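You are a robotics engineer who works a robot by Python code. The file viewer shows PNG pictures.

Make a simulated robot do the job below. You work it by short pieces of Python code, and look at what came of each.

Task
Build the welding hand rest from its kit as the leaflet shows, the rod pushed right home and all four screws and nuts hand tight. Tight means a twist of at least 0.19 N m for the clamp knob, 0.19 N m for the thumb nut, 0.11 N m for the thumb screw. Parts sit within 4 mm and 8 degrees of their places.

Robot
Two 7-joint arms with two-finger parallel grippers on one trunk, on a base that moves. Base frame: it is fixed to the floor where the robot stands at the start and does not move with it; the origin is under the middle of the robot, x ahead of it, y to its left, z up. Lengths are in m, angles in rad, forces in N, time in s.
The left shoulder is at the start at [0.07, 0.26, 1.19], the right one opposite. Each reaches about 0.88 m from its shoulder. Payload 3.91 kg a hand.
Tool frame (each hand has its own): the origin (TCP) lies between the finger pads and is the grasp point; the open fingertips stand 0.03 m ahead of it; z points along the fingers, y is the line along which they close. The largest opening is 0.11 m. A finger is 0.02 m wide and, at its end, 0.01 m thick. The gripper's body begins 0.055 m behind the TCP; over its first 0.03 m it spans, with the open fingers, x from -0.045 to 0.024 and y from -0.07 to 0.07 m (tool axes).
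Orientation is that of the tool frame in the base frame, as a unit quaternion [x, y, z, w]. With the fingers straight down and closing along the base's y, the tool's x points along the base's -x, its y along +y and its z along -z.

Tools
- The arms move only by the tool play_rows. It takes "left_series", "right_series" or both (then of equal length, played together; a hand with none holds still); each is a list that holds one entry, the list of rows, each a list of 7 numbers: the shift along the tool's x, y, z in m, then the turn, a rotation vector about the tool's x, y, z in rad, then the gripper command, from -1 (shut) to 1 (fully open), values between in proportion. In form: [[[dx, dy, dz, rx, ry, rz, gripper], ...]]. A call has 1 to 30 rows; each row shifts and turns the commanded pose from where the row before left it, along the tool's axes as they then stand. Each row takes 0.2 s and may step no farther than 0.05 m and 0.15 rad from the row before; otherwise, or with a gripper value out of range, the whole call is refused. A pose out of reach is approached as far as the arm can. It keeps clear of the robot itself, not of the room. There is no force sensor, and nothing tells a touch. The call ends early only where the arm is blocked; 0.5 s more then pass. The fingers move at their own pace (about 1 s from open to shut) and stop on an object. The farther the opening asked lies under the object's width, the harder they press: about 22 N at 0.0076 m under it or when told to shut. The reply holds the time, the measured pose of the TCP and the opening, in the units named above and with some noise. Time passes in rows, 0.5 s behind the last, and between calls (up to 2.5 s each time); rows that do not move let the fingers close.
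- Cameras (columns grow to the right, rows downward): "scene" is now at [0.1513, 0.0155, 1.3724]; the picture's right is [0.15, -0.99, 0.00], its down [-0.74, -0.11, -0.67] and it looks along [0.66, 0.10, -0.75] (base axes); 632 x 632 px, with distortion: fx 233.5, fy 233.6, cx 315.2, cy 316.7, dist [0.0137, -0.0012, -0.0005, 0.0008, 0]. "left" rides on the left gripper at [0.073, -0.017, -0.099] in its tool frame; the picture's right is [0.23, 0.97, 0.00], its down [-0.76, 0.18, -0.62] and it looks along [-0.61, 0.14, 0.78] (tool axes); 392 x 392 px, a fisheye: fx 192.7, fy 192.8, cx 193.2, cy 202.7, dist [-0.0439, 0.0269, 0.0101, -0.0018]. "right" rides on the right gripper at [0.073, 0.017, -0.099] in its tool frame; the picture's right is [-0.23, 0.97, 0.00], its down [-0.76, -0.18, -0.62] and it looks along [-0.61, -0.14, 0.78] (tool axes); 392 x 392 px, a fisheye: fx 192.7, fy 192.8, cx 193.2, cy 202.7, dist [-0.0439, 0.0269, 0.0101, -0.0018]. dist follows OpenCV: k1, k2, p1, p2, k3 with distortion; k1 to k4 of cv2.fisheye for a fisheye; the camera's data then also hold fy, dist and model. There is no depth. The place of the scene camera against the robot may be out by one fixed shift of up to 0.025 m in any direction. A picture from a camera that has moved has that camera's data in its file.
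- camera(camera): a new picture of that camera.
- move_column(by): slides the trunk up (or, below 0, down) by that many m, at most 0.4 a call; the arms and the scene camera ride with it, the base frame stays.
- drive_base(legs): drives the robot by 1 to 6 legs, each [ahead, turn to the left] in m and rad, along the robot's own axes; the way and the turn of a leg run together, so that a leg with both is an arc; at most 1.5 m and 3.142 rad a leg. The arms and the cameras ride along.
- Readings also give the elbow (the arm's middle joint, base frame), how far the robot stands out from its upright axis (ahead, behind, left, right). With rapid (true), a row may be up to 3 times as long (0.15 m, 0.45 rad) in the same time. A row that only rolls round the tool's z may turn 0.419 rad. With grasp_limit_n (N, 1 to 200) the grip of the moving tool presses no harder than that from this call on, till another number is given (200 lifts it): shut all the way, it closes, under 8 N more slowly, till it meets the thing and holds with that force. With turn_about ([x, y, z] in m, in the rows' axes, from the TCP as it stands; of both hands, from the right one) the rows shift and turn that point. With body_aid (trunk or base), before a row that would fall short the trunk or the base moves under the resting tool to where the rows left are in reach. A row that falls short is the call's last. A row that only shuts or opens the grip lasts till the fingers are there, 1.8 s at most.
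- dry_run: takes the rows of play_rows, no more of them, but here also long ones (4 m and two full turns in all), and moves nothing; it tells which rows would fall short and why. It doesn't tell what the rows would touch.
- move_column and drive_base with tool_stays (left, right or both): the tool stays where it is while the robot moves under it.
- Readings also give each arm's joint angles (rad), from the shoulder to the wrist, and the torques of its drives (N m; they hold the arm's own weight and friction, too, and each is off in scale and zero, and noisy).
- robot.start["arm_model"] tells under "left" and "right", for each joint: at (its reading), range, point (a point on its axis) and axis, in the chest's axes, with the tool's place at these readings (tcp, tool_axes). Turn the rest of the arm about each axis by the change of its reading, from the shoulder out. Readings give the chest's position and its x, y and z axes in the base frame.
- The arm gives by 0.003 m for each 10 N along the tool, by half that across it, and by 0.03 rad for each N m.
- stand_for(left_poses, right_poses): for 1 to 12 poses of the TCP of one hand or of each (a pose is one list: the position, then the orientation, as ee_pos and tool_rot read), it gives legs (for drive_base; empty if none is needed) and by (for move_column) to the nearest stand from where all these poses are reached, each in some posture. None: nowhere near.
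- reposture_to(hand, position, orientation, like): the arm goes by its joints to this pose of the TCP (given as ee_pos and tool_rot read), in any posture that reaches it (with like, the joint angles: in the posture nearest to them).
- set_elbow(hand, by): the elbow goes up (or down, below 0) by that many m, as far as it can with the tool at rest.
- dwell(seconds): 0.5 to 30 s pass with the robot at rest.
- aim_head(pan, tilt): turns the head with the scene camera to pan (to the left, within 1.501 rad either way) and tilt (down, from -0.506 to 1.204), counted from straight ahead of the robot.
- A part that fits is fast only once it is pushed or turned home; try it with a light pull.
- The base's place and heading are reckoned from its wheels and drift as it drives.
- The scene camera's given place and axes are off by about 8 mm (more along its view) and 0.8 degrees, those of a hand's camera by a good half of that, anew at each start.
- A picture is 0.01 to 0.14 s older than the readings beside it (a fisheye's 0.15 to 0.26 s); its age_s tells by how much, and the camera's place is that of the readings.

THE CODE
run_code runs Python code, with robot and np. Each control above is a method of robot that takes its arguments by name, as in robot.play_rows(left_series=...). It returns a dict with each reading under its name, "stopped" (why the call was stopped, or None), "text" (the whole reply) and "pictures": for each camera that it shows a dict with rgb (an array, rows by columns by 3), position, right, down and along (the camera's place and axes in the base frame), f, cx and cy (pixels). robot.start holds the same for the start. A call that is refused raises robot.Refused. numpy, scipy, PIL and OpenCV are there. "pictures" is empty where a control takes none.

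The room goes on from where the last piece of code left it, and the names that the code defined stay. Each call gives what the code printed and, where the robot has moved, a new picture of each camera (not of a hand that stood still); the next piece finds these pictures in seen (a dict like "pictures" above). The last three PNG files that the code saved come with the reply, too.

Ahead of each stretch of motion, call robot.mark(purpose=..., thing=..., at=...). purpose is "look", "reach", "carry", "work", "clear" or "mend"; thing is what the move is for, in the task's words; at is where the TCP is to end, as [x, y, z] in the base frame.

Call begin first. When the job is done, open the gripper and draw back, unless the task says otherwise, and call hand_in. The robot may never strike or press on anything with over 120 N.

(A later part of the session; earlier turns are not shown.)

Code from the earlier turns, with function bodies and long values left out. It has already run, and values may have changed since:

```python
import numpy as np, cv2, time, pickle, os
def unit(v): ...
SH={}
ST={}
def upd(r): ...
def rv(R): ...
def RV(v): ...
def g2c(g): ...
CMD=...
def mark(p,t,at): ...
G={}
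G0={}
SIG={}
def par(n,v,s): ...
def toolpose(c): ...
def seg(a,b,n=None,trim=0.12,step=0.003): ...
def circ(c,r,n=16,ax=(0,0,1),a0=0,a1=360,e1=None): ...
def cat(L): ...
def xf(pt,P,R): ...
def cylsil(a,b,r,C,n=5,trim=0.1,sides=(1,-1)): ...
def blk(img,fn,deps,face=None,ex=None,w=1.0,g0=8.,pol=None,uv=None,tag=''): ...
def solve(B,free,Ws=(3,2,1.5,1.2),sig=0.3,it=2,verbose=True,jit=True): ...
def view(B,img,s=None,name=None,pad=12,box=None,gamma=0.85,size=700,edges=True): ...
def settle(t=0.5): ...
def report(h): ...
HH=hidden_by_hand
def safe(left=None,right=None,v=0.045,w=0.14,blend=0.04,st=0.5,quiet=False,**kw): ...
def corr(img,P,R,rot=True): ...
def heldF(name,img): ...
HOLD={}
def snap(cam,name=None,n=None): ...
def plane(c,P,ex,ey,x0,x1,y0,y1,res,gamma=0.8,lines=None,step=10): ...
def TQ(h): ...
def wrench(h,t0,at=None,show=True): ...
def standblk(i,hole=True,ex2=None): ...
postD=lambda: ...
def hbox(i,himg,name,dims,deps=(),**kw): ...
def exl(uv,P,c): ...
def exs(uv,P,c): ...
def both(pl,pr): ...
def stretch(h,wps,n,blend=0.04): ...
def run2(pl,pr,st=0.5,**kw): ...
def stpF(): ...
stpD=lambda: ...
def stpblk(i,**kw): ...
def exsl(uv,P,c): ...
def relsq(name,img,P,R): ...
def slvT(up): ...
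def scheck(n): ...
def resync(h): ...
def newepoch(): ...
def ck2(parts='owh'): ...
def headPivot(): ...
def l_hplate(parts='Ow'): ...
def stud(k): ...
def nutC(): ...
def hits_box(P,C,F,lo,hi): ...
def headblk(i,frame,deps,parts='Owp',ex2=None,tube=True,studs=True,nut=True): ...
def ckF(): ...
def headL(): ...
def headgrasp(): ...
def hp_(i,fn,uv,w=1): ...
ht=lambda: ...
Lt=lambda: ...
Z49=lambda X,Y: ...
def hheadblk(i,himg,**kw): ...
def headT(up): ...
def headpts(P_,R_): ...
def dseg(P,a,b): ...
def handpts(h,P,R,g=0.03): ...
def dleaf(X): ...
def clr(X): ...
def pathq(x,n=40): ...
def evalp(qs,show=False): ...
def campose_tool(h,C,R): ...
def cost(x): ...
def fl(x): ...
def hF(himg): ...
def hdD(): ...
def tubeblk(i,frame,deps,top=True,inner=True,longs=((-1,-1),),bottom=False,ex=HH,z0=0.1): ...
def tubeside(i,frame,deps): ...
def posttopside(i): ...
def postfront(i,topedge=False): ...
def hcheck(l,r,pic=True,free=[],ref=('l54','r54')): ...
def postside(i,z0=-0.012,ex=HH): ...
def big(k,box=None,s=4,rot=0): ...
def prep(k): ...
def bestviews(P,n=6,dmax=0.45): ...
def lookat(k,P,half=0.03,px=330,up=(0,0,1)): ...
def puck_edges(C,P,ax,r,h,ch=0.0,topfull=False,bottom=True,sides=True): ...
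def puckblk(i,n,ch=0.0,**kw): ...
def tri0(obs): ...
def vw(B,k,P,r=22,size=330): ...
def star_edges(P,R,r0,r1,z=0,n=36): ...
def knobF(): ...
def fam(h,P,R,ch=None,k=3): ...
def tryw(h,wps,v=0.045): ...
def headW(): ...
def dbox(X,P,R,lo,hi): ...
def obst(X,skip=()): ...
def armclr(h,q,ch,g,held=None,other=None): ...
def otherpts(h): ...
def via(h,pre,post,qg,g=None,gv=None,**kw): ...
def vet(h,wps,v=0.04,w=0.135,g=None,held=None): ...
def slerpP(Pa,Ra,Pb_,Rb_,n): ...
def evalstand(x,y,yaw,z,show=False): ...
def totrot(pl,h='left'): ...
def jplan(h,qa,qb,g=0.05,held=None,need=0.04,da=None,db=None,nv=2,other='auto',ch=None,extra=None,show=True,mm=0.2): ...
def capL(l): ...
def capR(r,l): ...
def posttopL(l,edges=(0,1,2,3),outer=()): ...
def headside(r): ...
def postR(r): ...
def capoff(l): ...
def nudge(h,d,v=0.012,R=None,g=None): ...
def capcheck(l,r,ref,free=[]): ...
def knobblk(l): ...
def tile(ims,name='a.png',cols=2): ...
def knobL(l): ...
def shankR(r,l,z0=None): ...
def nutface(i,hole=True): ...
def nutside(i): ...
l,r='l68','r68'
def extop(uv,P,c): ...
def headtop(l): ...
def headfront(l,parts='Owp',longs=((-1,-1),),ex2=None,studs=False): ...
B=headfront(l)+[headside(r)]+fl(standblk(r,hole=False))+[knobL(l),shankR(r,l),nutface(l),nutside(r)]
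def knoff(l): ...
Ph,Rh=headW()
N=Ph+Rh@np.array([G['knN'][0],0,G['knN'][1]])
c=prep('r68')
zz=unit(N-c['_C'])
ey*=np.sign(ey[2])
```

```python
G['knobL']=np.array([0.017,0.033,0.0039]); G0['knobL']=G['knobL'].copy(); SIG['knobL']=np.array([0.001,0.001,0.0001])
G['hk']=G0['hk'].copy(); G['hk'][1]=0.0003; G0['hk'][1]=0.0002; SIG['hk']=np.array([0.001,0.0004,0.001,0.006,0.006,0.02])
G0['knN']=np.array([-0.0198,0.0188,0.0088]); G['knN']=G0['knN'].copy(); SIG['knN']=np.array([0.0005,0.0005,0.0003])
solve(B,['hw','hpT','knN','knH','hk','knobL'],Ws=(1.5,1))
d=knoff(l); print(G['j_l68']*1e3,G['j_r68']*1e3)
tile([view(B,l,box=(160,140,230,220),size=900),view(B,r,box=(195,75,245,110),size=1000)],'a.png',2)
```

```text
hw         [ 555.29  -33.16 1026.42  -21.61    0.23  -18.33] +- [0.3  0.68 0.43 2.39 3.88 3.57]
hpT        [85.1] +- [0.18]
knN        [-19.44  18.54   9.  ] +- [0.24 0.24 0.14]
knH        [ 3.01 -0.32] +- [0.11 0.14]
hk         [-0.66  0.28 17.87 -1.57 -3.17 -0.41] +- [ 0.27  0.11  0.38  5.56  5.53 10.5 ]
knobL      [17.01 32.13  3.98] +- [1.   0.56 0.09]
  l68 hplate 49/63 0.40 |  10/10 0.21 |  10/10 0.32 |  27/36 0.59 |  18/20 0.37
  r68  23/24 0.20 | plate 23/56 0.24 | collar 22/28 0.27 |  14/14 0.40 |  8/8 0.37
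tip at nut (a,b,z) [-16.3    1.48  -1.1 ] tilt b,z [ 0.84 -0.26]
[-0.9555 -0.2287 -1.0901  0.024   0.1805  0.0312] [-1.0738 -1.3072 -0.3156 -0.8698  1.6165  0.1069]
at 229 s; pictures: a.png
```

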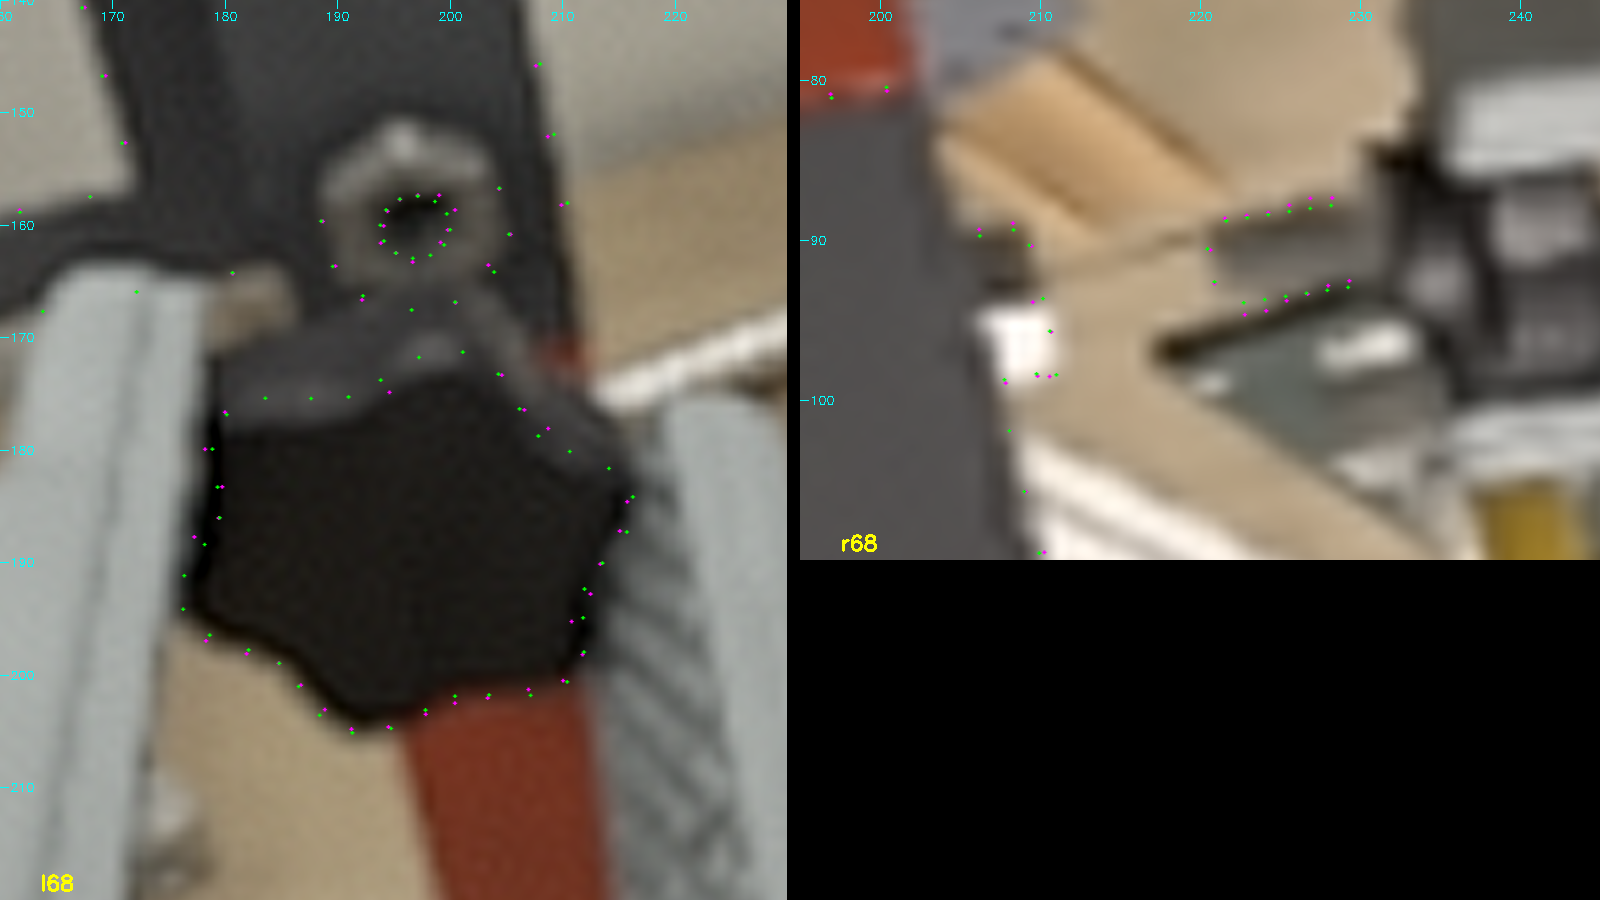

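```python
def rot_to(u,v):
    w=np.cross(u,v); s=np.linalg.norm(w); return RV(w/s*np.arctan2(s,u@v)) if s>1e-9 else np.eye(3)
def aimaxis(l,h,tip,axis,T,taxis,k=1.0):
    "command that brings tip (world, seen in l) to T with axis turned to taxis"
    Pt_,Rt_=toolpose(SH[l]); dR=RV(k*rv(rot_to(axis,taxis)))
    return corr(l,T+dR@(Pt_-tip),dR@Rt_)[:2]
def nutW():
    Ph,Rh=headW(); return Ph+Rh@np.array([G['knN'][0],G['knH'][1],G['knN'][1]]),Rh[:,0]
def ktip(l):
    P,R=heldF('hk',l); return P-R[:,2]*G['knobL'][1],-R[:,2]
N,ax=nutW(); P,R=aimaxis(l,'left',*ktip(l),N-0.0025*ax,ax,0.7)
mark('carry','clamp knob',P)
safe(left=[(P,R,None)],v=0.01)
def kcheck(l,r,ref,free=[],nut=True):
    snap('left',l);snap('right',r)
    def exk(uv,P,c): return (np.hypot(uv[:,0]-196,uv[:,1]-185)<28)
    B=headfront(l,ex2=exk)+[headside(r)]+fl(standblk(r,hole=False))+[shankR(r,l)]
    G['j_'+l]=G['j_'+ref[0]].copy();G['j_'+r]=G['j_'+ref[1]].copy()
    solve(B,free,Ws=(3,2,1.5,1)); d=knoff(l)
    Ph,Rh=headW(); N,ax=nutW(); c=prep(r); ey=unit(np.cross(ax,unit(N-c['_C']))); ey*=np.sign(ey[2])
    tile([view(B,l,box=(60,70,240,220),size=900),plane(c,N,ax,ey,-45,15,-22,22,0.06,step=5,gamma=0.7)],'a.png',2); return d
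d=kcheck('l69','r69',('l68','r68'))
```

```text
left P [ 0.4817 -0.0251  1.0473] err mm [-0.9  1.8  0.3] (read [ 1.7  0.9 -0.1] ) rot err deg [0.03 0.29 0.23] gap 0.0312 
   q [-0.14  0.09 -0.84  1.88  1.17 -0.02  2.57] tq [ 4.53 -1.24  1.01  8.15 -0.24  0.84  0.01]
  l69 hplate 45/63 0.39 |  10/10 0.28 |  10/10 0.27
  r69  24/24 0.22 | plate 22/56 0.22 | collar 23/28 0.32 |  14/14 0.52
tip at nut (a,b,z) [-2.71  0.04  0.29] tilt b,z [ 0.32 -0.29]
at 231 s; pictures: scene, left, a.png
```

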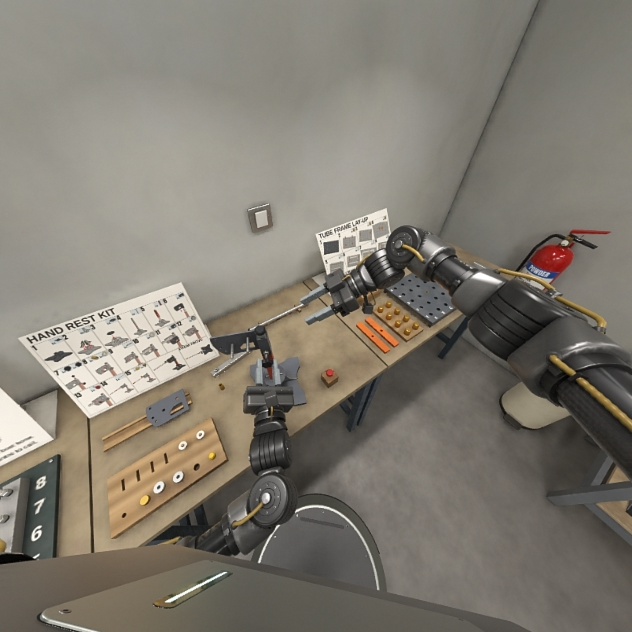

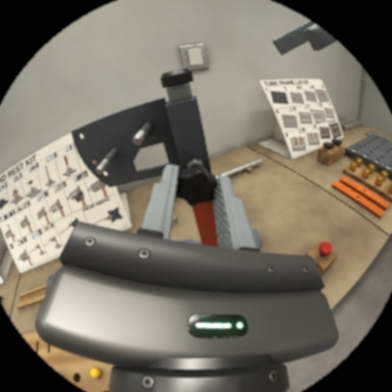

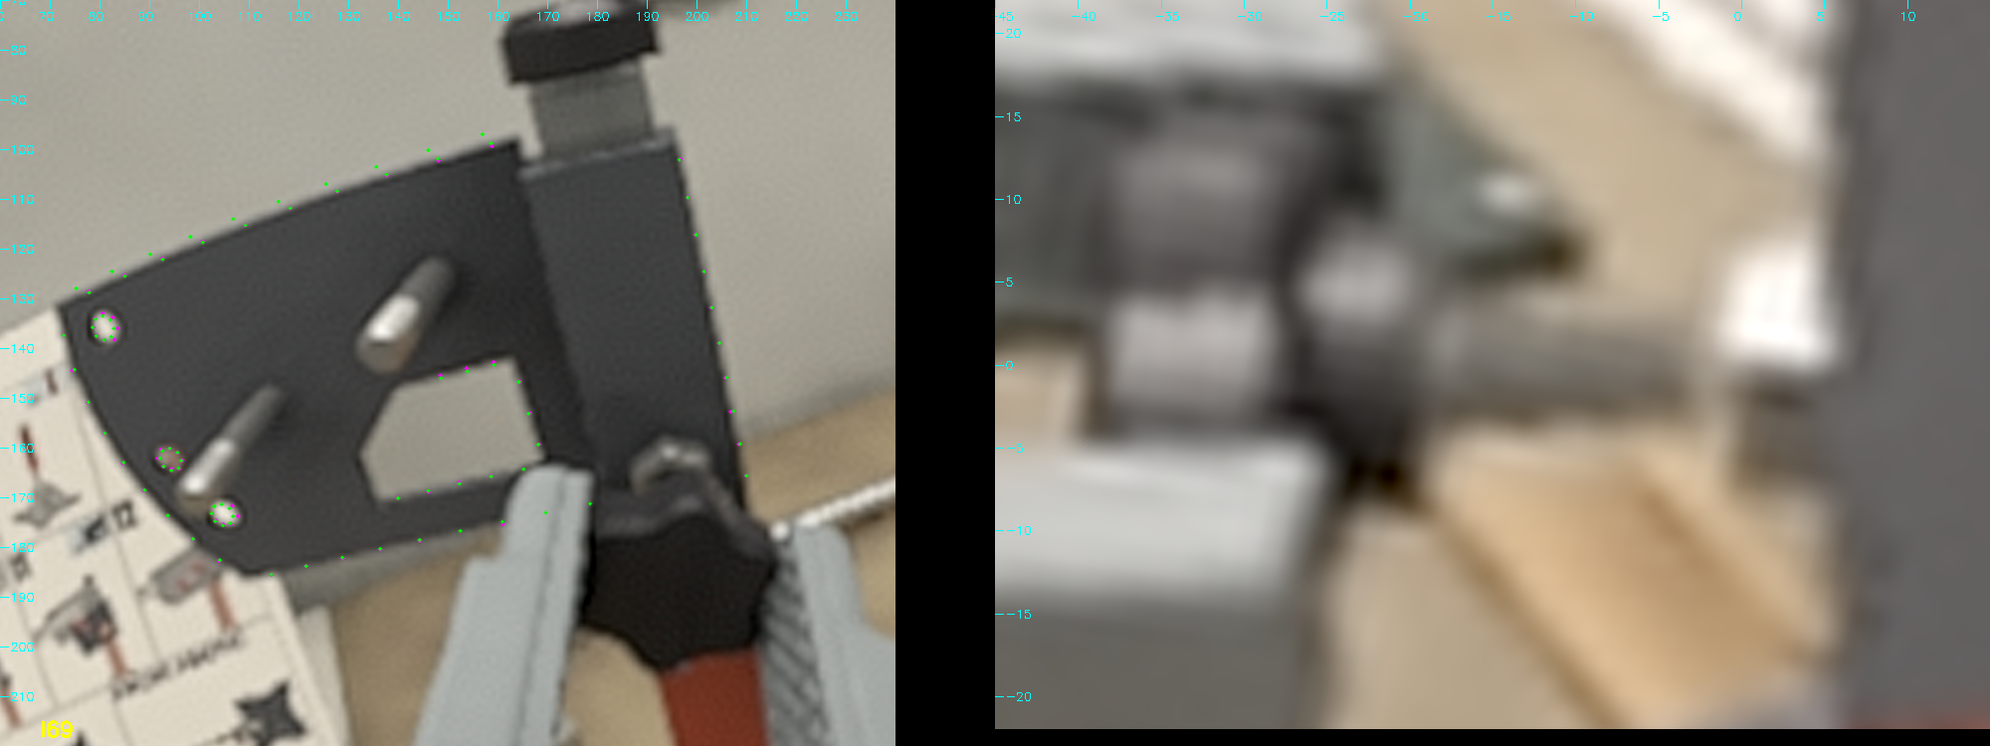

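```python
t0=TQ('left'); N,ax=nutW()
mark('work','clamp knob',CMD['left'][0]+ax*0.013)
nudge('left',ax*0.005,v=0.003); wrench('left',t0,N)
d=kcheck('l70','r70',('l69','r69'),free=['hw'])
```

```text
left P [ 0.4873 -0.0259  1.0465] err mm [-0.2  1.5 -0.5] (read [ 0.1  1.9 -1.4] ) rot err deg [-0.15 -0.08  0.25] gap 0.0312 
   q [-0.13  0.09 -0.83  1.87  1.17 -0.02  2.58] tq [ 4.91 -1.46  0.75  8.2  -0.25  0.91 -0.05]
   push N [-0.6 -0.   0.3] Nm [0.06 0.   0.03] dtq [ 0.38 -0.22 -0.26  0.05 -0.01  0.07 -0.06]
hw         [ 555.09  -32.71 1025.72  -13.5    -7.02  -33.48] +- [0.31 0.67 0.42 2.26 4.   2.97]
  l70 hplate 42/63 0.53 |  10/10 0.10 |  10/10 0.28
  r70  24/24 0.29 | plate 22/56 0.21 | collar 23/28 0.26 |  14/14 0.57
tip at nut (a,b,z) [ 3.62 -0.43  0.78] tilt b,z [ 1.2 -0.3]
at 232 s; pictures: scene, left, a.png
```

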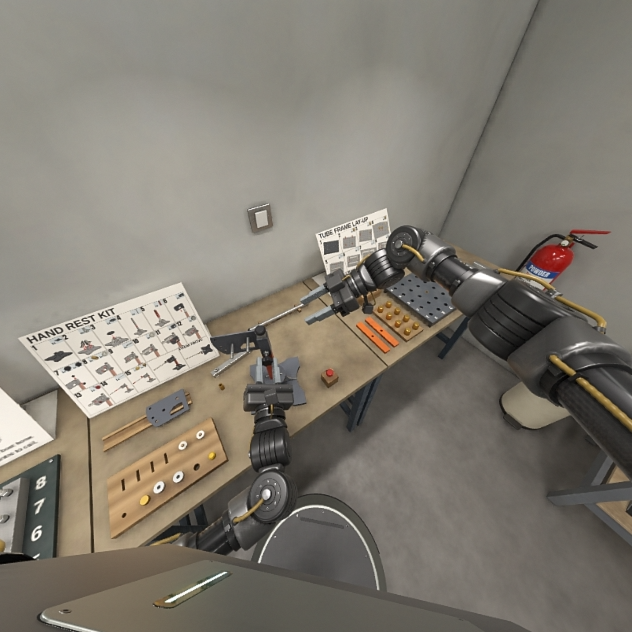

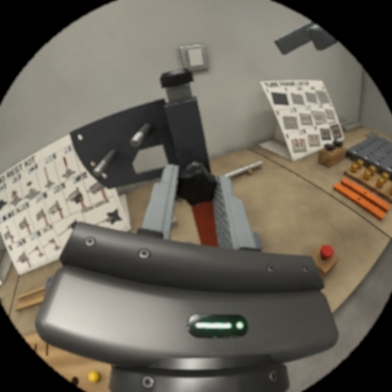

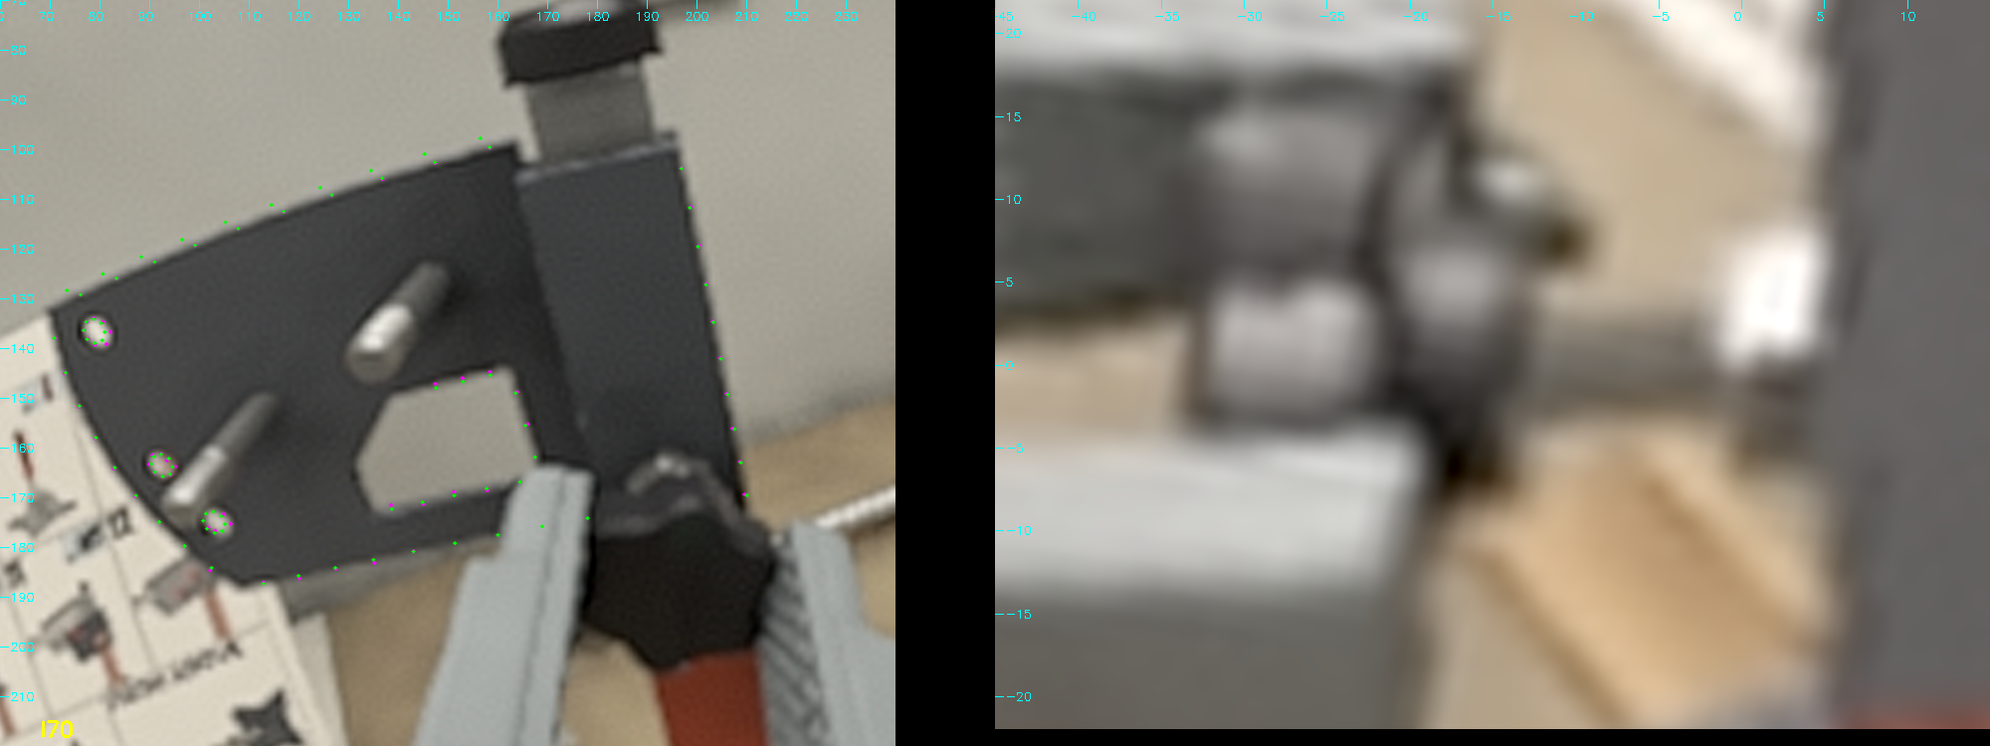

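```python
G['hw']=np.array([555.29,-33.16,1026.42,-19,0,-18.3])/1000; G0['hw']=G['hw'].copy(); SIG['hw']=np.array([.001,.001,.0005,.005,.005,.005])
nudge('left',ax*0.004,v=0.003); wrench('left',t0,N)
d=kcheck('l71','r71',('l70','r70'),free=['hw'])
```

```text
left P [ 0.4893 -0.0275  1.0479] err mm [-2.3  0.4  0.9] (read [-1.9  0.2  1.5] ) rot err deg [-0.06  0.22  0.5 ] gap 0.0312 
   q [-0.13  0.09 -0.82  1.87  1.16 -0.03  2.58] tq [ 8.24 -1.33  2.23  8.72 -0.54  1.19  0.02]
   push N [ 6.6 -1.6  1.6] Nm [-0.01  0.01  0.04] dtq [ 3.71 -0.09  1.22  0.57 -0.3   0.35  0.01]
hw         [ 556.55  -33.58 1026.28  -13.7     7.7   -24.42] +- [0.28 0.53 0.31 2.09 3.14 2.75]
  l71 hplate 42/63 0.45 |  10/10 0.23 |  10/10 0.21
  r71  24/24 0.26 | plate 22/56 0.23 | collar 23/28 0.30 |  13/14 0.65
tip at nut (a,b,z) [ 3.34 -0.5   0.51] tilt b,z [0.89 0.29]
at 233 s; pictures: scene, a.png
```

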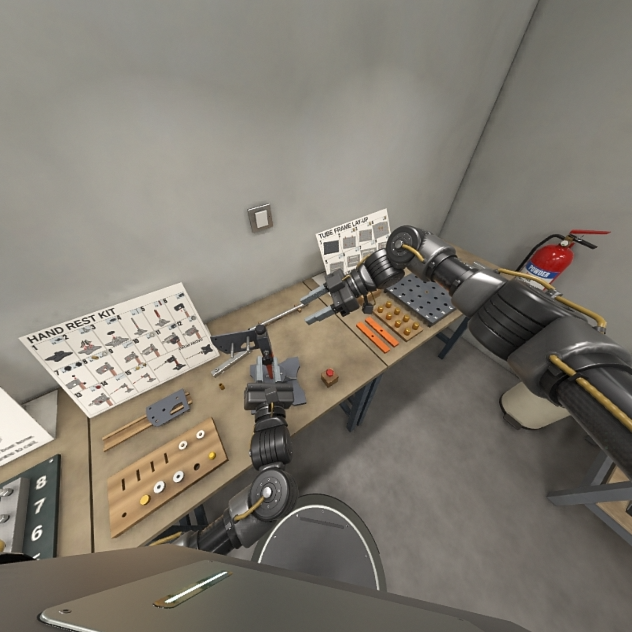

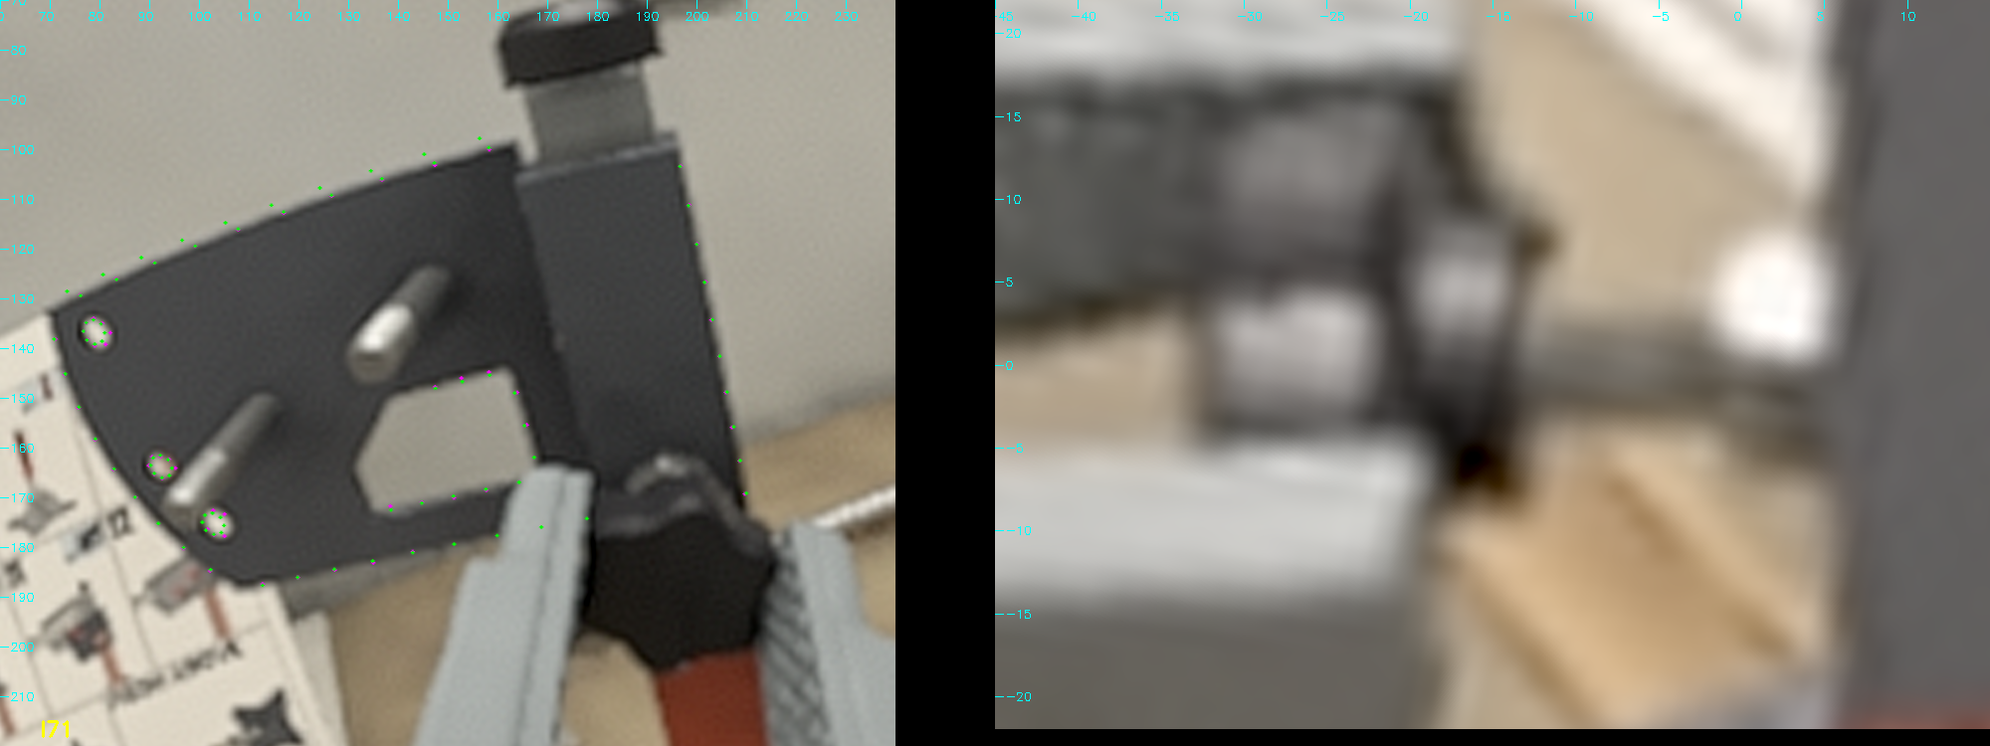

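```python
def roll(h,ang,step=0.41,g=None,st=0.5,feed=0.0):
    P,R,g0=CMD[h]; g=g0 if g is None else g
    n=int(np.ceil(abs(ang)/step-1e-9)); rows=[[0,0,0,0,0,ang/n,float(g2c(g))]]*n
    r=robot.play_rows(**{h+'_series':[rows]}); upd(r)
    if r.get('stopped'): print('STOPPED',r['stopped'],r['text'][:400]); return False
    CMD[h]=(P,R@RV([0,0,ang]),g)
    if st: settle(st)
    return True
print(g2c(0.0),g2c(0.11),g2c(0.04))
ok=roll('left',np.radians(300)); report('left'); wrench('left',t0,N)
snap('left','l72');snap('right','r72')
def sideview(r,ref,P=None,box=(-45,15,-22,22),res=0.06,free=[]):
    B=[headside(r)]+fl(standblk(r,hole=False)); G['j_'+r]=G['j_'+ref].copy(); solve(B,free,Ws=(3,2,1.5,1),verbose=bool(free))
    N,ax=nutW(); P=N if P is None else P; c=prep(r); ey=unit(np.cross(ax,unit(P-c['_C']))); ey*=np.sign(ey[2])
    return plane(c,P,ax,ey,*box,res,step=5,gamma=0.7)
tile([big('l72',s=2.3),sideview('r72','r71',free=['hw'])],'a.png',2)
```

```text
-1.0 1.0 -0.2727272727272727
left P [ 0.491  -0.0262  1.0478] err mm [-0.5  1.7  0.8] (read [-1.3 -0.5 -0.3] ) rot err deg [-0.06  0.6   0.13] gap 0.0312 
   q [-0.09  0.12 -0.88  1.86  1.23 -0.06 -2.65] tq [ 8.03 -0.51  2.56  8.59 -0.57  1.18 -0.06]
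   push N [ 7.4 -1.7  1.5] Nm [ 0.06 -0.01 -0.01] dtq [ 3.5   0.73  1.55  0.44 -0.33  0.34 -0.07]
hw         [ 556.17  -33.65 1026.29  -18.2     2.72  -17.5 ] +- [0.32 0.72 0.38 4.96 3.7  4.98]
  r72  24/24 0.31 | plate 21/56 0.19 | collar 23/28 0.27
at 237 s; pictures: scene, left, a.png
```

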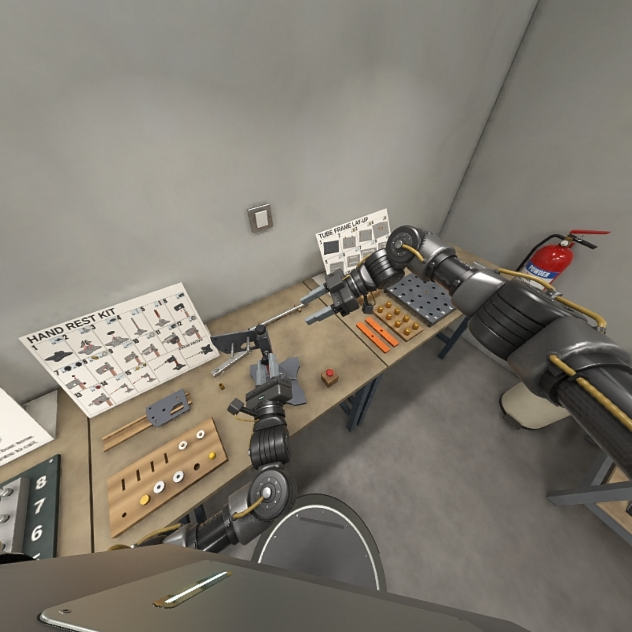

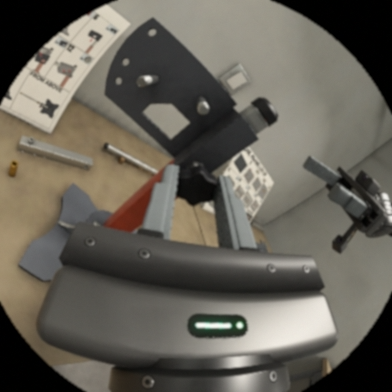

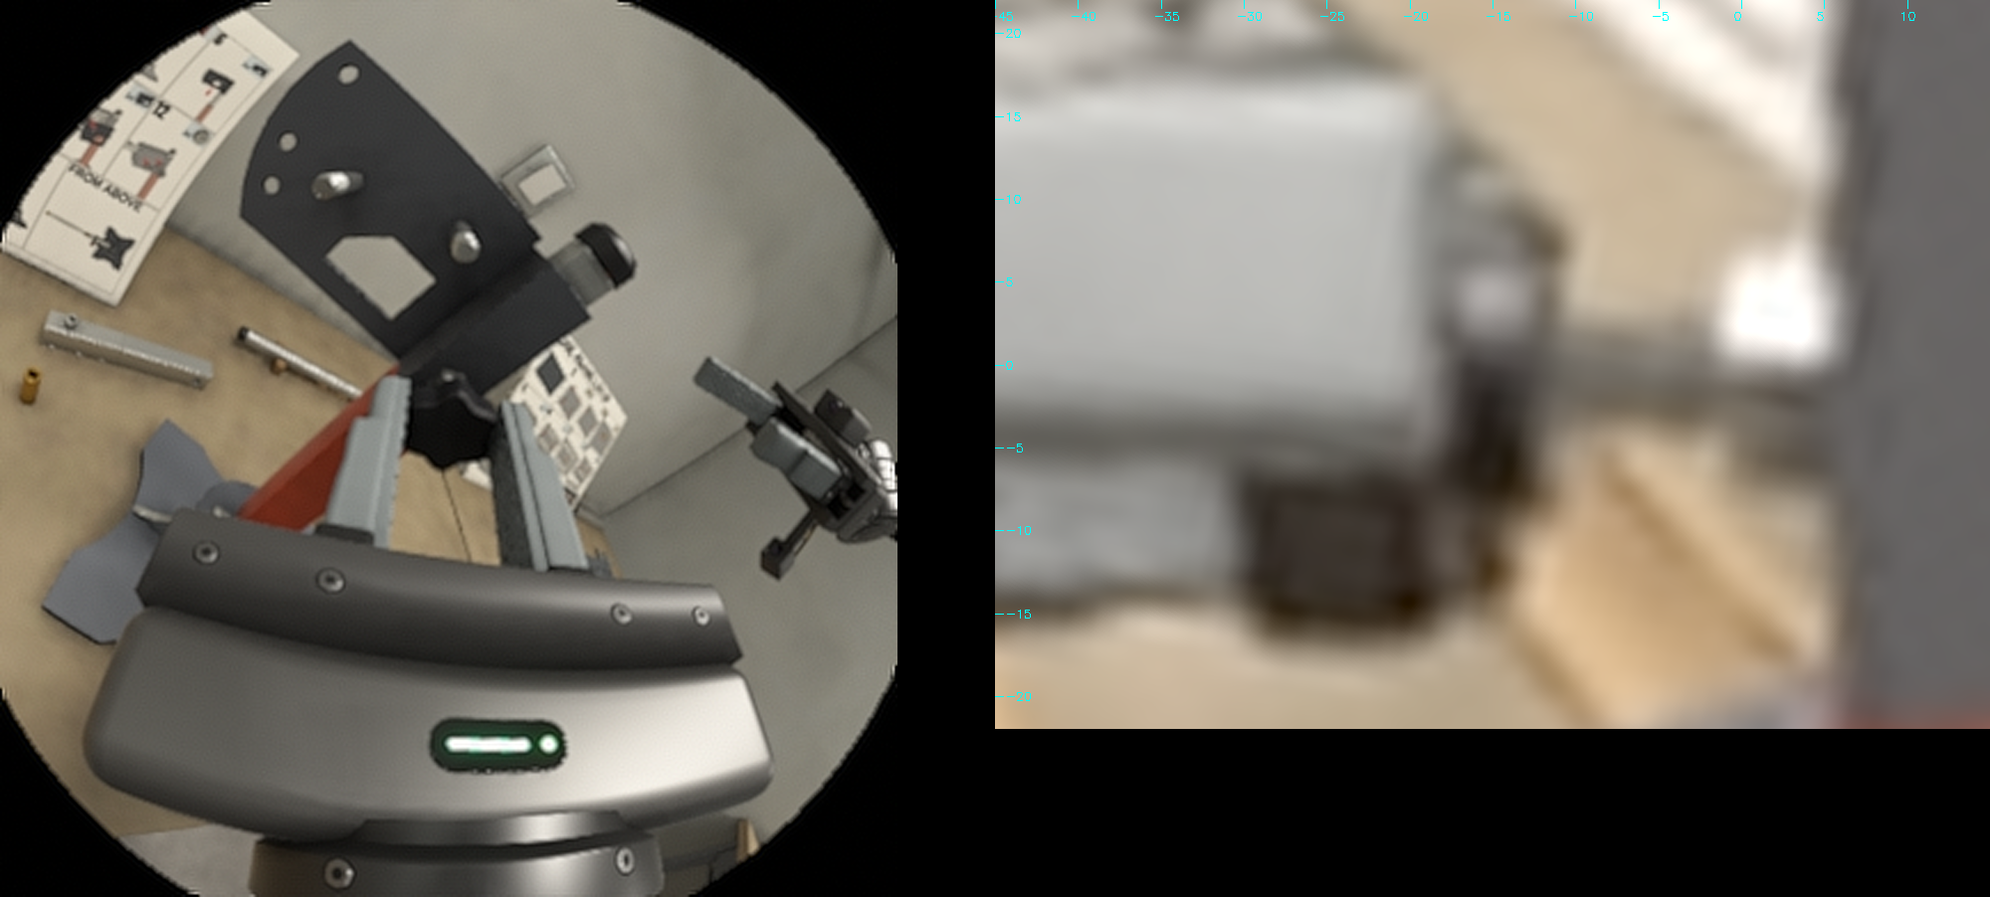

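```python
t1=TQ('left')
nudge('left',-ax*0.004,v=0.003); wrench('left',t1,N)
snap('left','l73');snap('right','r73')
a1=sideview('r72','r72',free=['hw']); a2=sideview('r73','r72',free=['hw'])
tile([a1,a2],'a.png',2)
```

```text
left P [ 0.4883 -0.0263  1.0461] err mm [ 0.8  1.2 -0.9] (read [ 1.5 -0.2 -0.6] ) rot err deg [-0.11  0.29 -0.07] gap 0.0312 
   q [-0.1   0.13 -0.89  1.86  1.23 -0.05 -2.64] tq [ 6.45 -1.72  0.64  9.29 -0.59  1.36 -0.02]
   push N [-7.3  0.7  1. ] Nm [-0.04  0.05  0.03] dtq [-1.58 -1.21 -1.92  0.7  -0.02  0.18  0.04]
hw         [ 556.17  -33.65 1026.29  -18.2     2.72  -17.5 ] +- [0.32 0.72 0.38 4.96 3.7  4.98]
  r72  24/24 0.31 | plate 21/56 0.19 | collar 23/28 0.27
hw         [ 554.98  -33.66 1026.31  -18.71   -4.88  -17.75] +- [0.31 0.72 0.38 4.96 3.61 4.98]
  r73  24/24 0.21 | plate 22/56 0.26 | collar 23/28 0.28
at 238 s; pictures: scene, a.png
```

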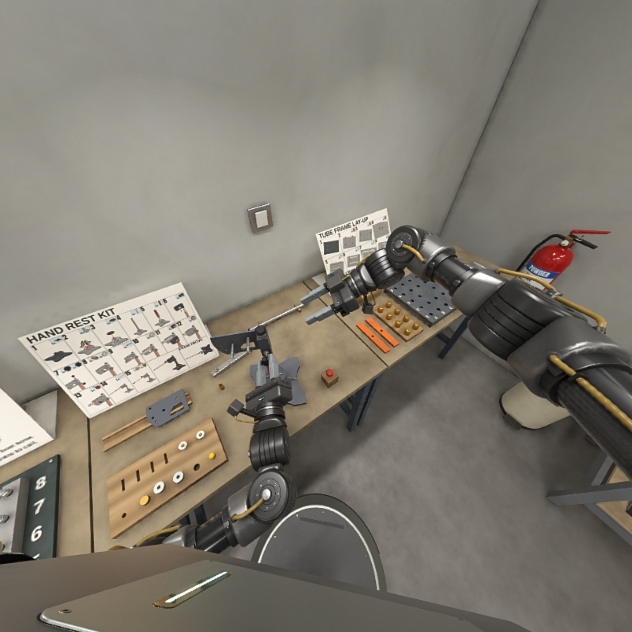

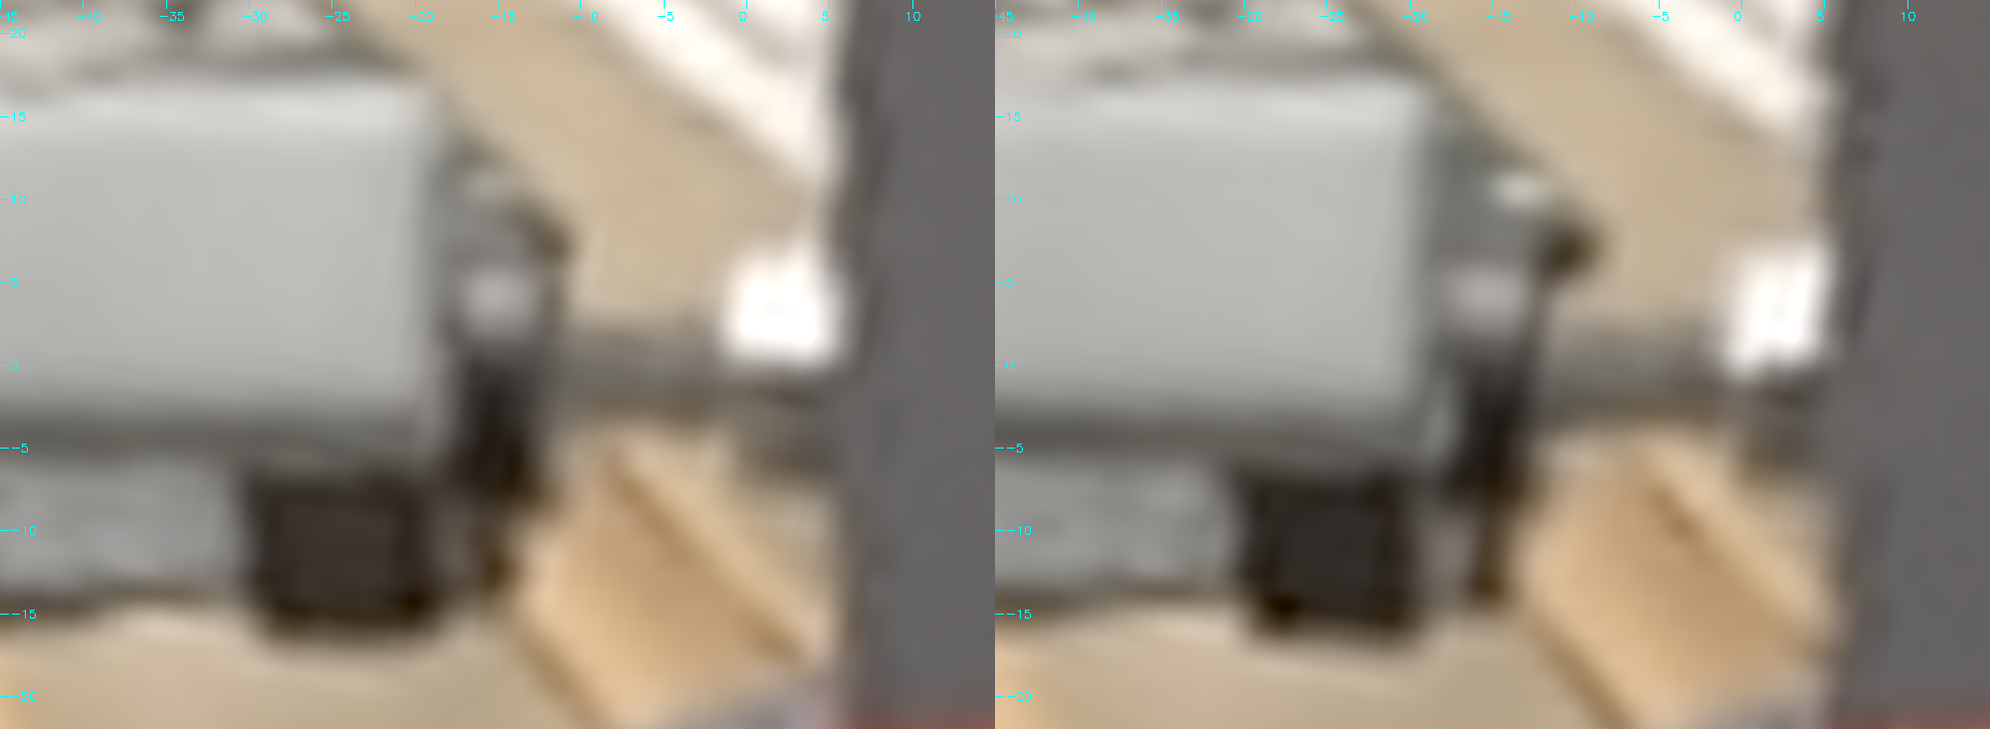

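```python
def rollf(h,ang,feed,step=0.41,g=None,st=0.0,**kw):
    P,R,g0=CMD[h]; g=g0 if g is None else g
    n=int(np.ceil(abs(ang)/step-1e-9)); rows=[[0,0,feed/n,0,0,ang/n,float(g2c(g))]]*n
    r=robot.play_rows(**{h+'_series':[rows]},**kw); upd(r)
    if r.get('stopped'): print('STOPPED',r['stopped'],r['text'][:600]); return False
    CMD[h]=(P+R[:,2]*feed,R@RV([0,0,ang]),g)
    if st: settle(st)
    return True
def gripq(h,g,**kw):
    P,R,_=CMD[h]; r=robot.play_rows(**{h+'_series':[[[0,0,0,0,0,0,float(g2c(g))]]]},**kw); upd(r); CMD[h]=(P,R,g); return r
def gapnow(h): 
    return [v for k,v in ST.items() if h in k and ('open' in k or 'grip' in k or 'gap' in k)]
print([k for k in ST])
gripq('left',0.040); print(gapnow('left'))
try: ok=rollf('left',-np.radians(300),0.0003)
except robot.Refused as e: print('refused',e); ok=rollf('left',-np.radians(300),0.0)
report('left')
snap('left','l74'); tile([big('l74',(120,110,270,240),6)],'a.png',1)
```

```text
['stopped', 'text', 'clock', 'left_ee_pos', 'left_tool_rot', 'left_finger_gap', 'left_joint angles', 'left_joint torques', 'left_elbow', 'right_ee_pos', 'right_tool_rot', 'right_finger_gap', 'right_joint angles', 'right_joint torques', 'right_elbow', 'trunk travel left (down, up)', 'robot x, y, heading', 'stands out', 'chest position', 'chest axes', 'head pan, tilt', "left joints allow a turn about the tool's z of", 'left hand out of reach, approached as far as the arm can', "right joints allow a turn about the tool's z of"]
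[0.0401]
left P [ 0.4884 -0.0266  1.0466] err mm [ 0.5  0.9 -0.4] (read [ 0.2  0.2 -0.6] ) rot err deg [-0.24 -0.1  -0.03] gap 0.0401 
   q [-0.3  -0.13 -0.46  1.91  0.71  0.09  2.46] tq [ 2.33 -3.02 -1.29  8.62 -0.49  0.8  -0.01]
at 242 s; pictures: scene, left, a.png
```

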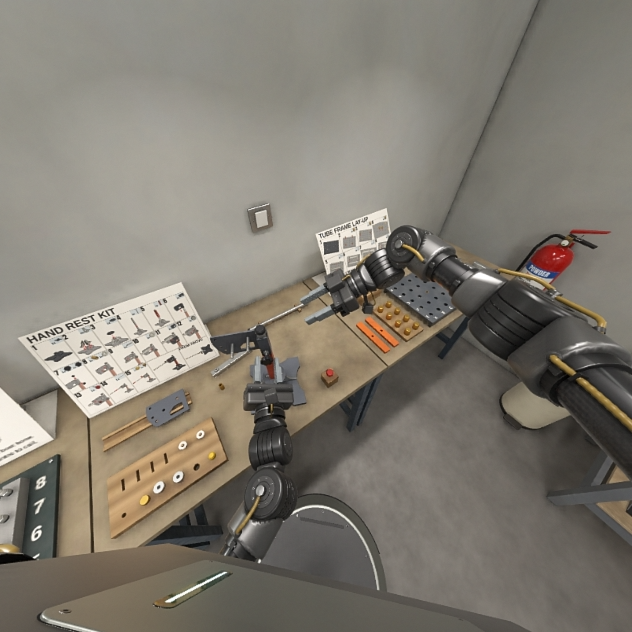

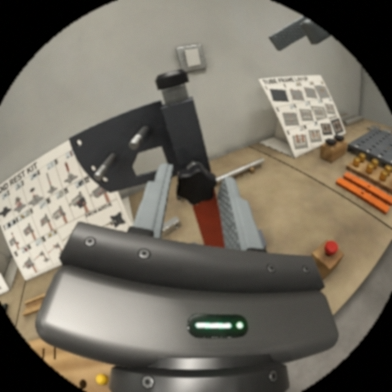

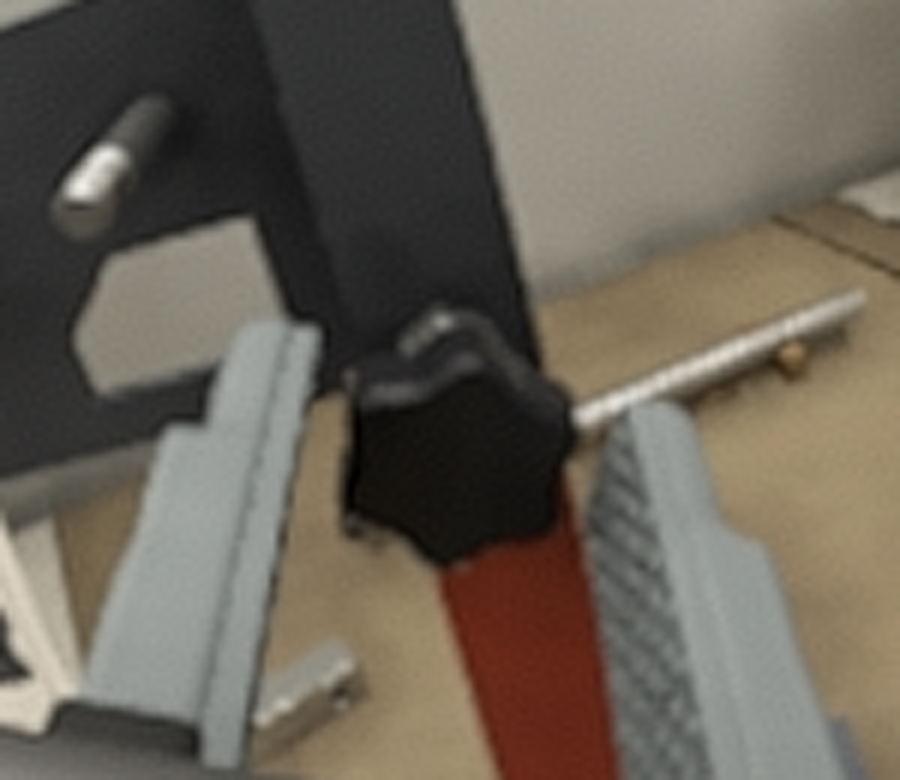

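```python
def tq7(h,n=8):
    v=[]
    for i in range(n): upd(robot.camera(camera=h)); v.append(TQ(h)[6])
    return np.mean(v),np.std(v)
print('free',tq7('left'))
gripq('left',0.0,grasp_limit_n=14); print(gapnow('left'),tq7('left'))
ok=rollf('left',np.radians(300),0.0012); print('tq',TQ('left')[6],tq7('left')); report('left')
snap('left','l75');snap('right','r75')
tile([big('l75',(120,110,270,240),6),sideview('r75','r73',free=['hw'])],'a.png',2)
```

```text
free (np.float64(-0.01), np.float64(0.0))
[0.0312] (np.float64(-0.06), np.float64(0.0))
tq 0.02 (np.float64(0.02), np.float64(0.0))
left P [ 0.49   -0.0275  1.0483] err mm [0.9 0.2 1.3] (read [ 1.  -0.3  0.6] ) rot err deg [0.32 0.36 0.19] gap 0.0312 
   q [-0.09  0.13 -0.89  1.86  1.24 -0.05 -2.65] tq [ 7.49 -0.7   1.93  8.98 -0.48  1.34  0.02]
hw         [ 555.25  -33.57 1026.28  -18.36    1.53  -17.77] +- [0.32 0.73 0.38 4.96 3.77 4.98]
  r75  23/24 0.34 | plate 21/56 0.23 | collar 23/28 0.24
at 246 s; pictures: scene, left, a.png
```

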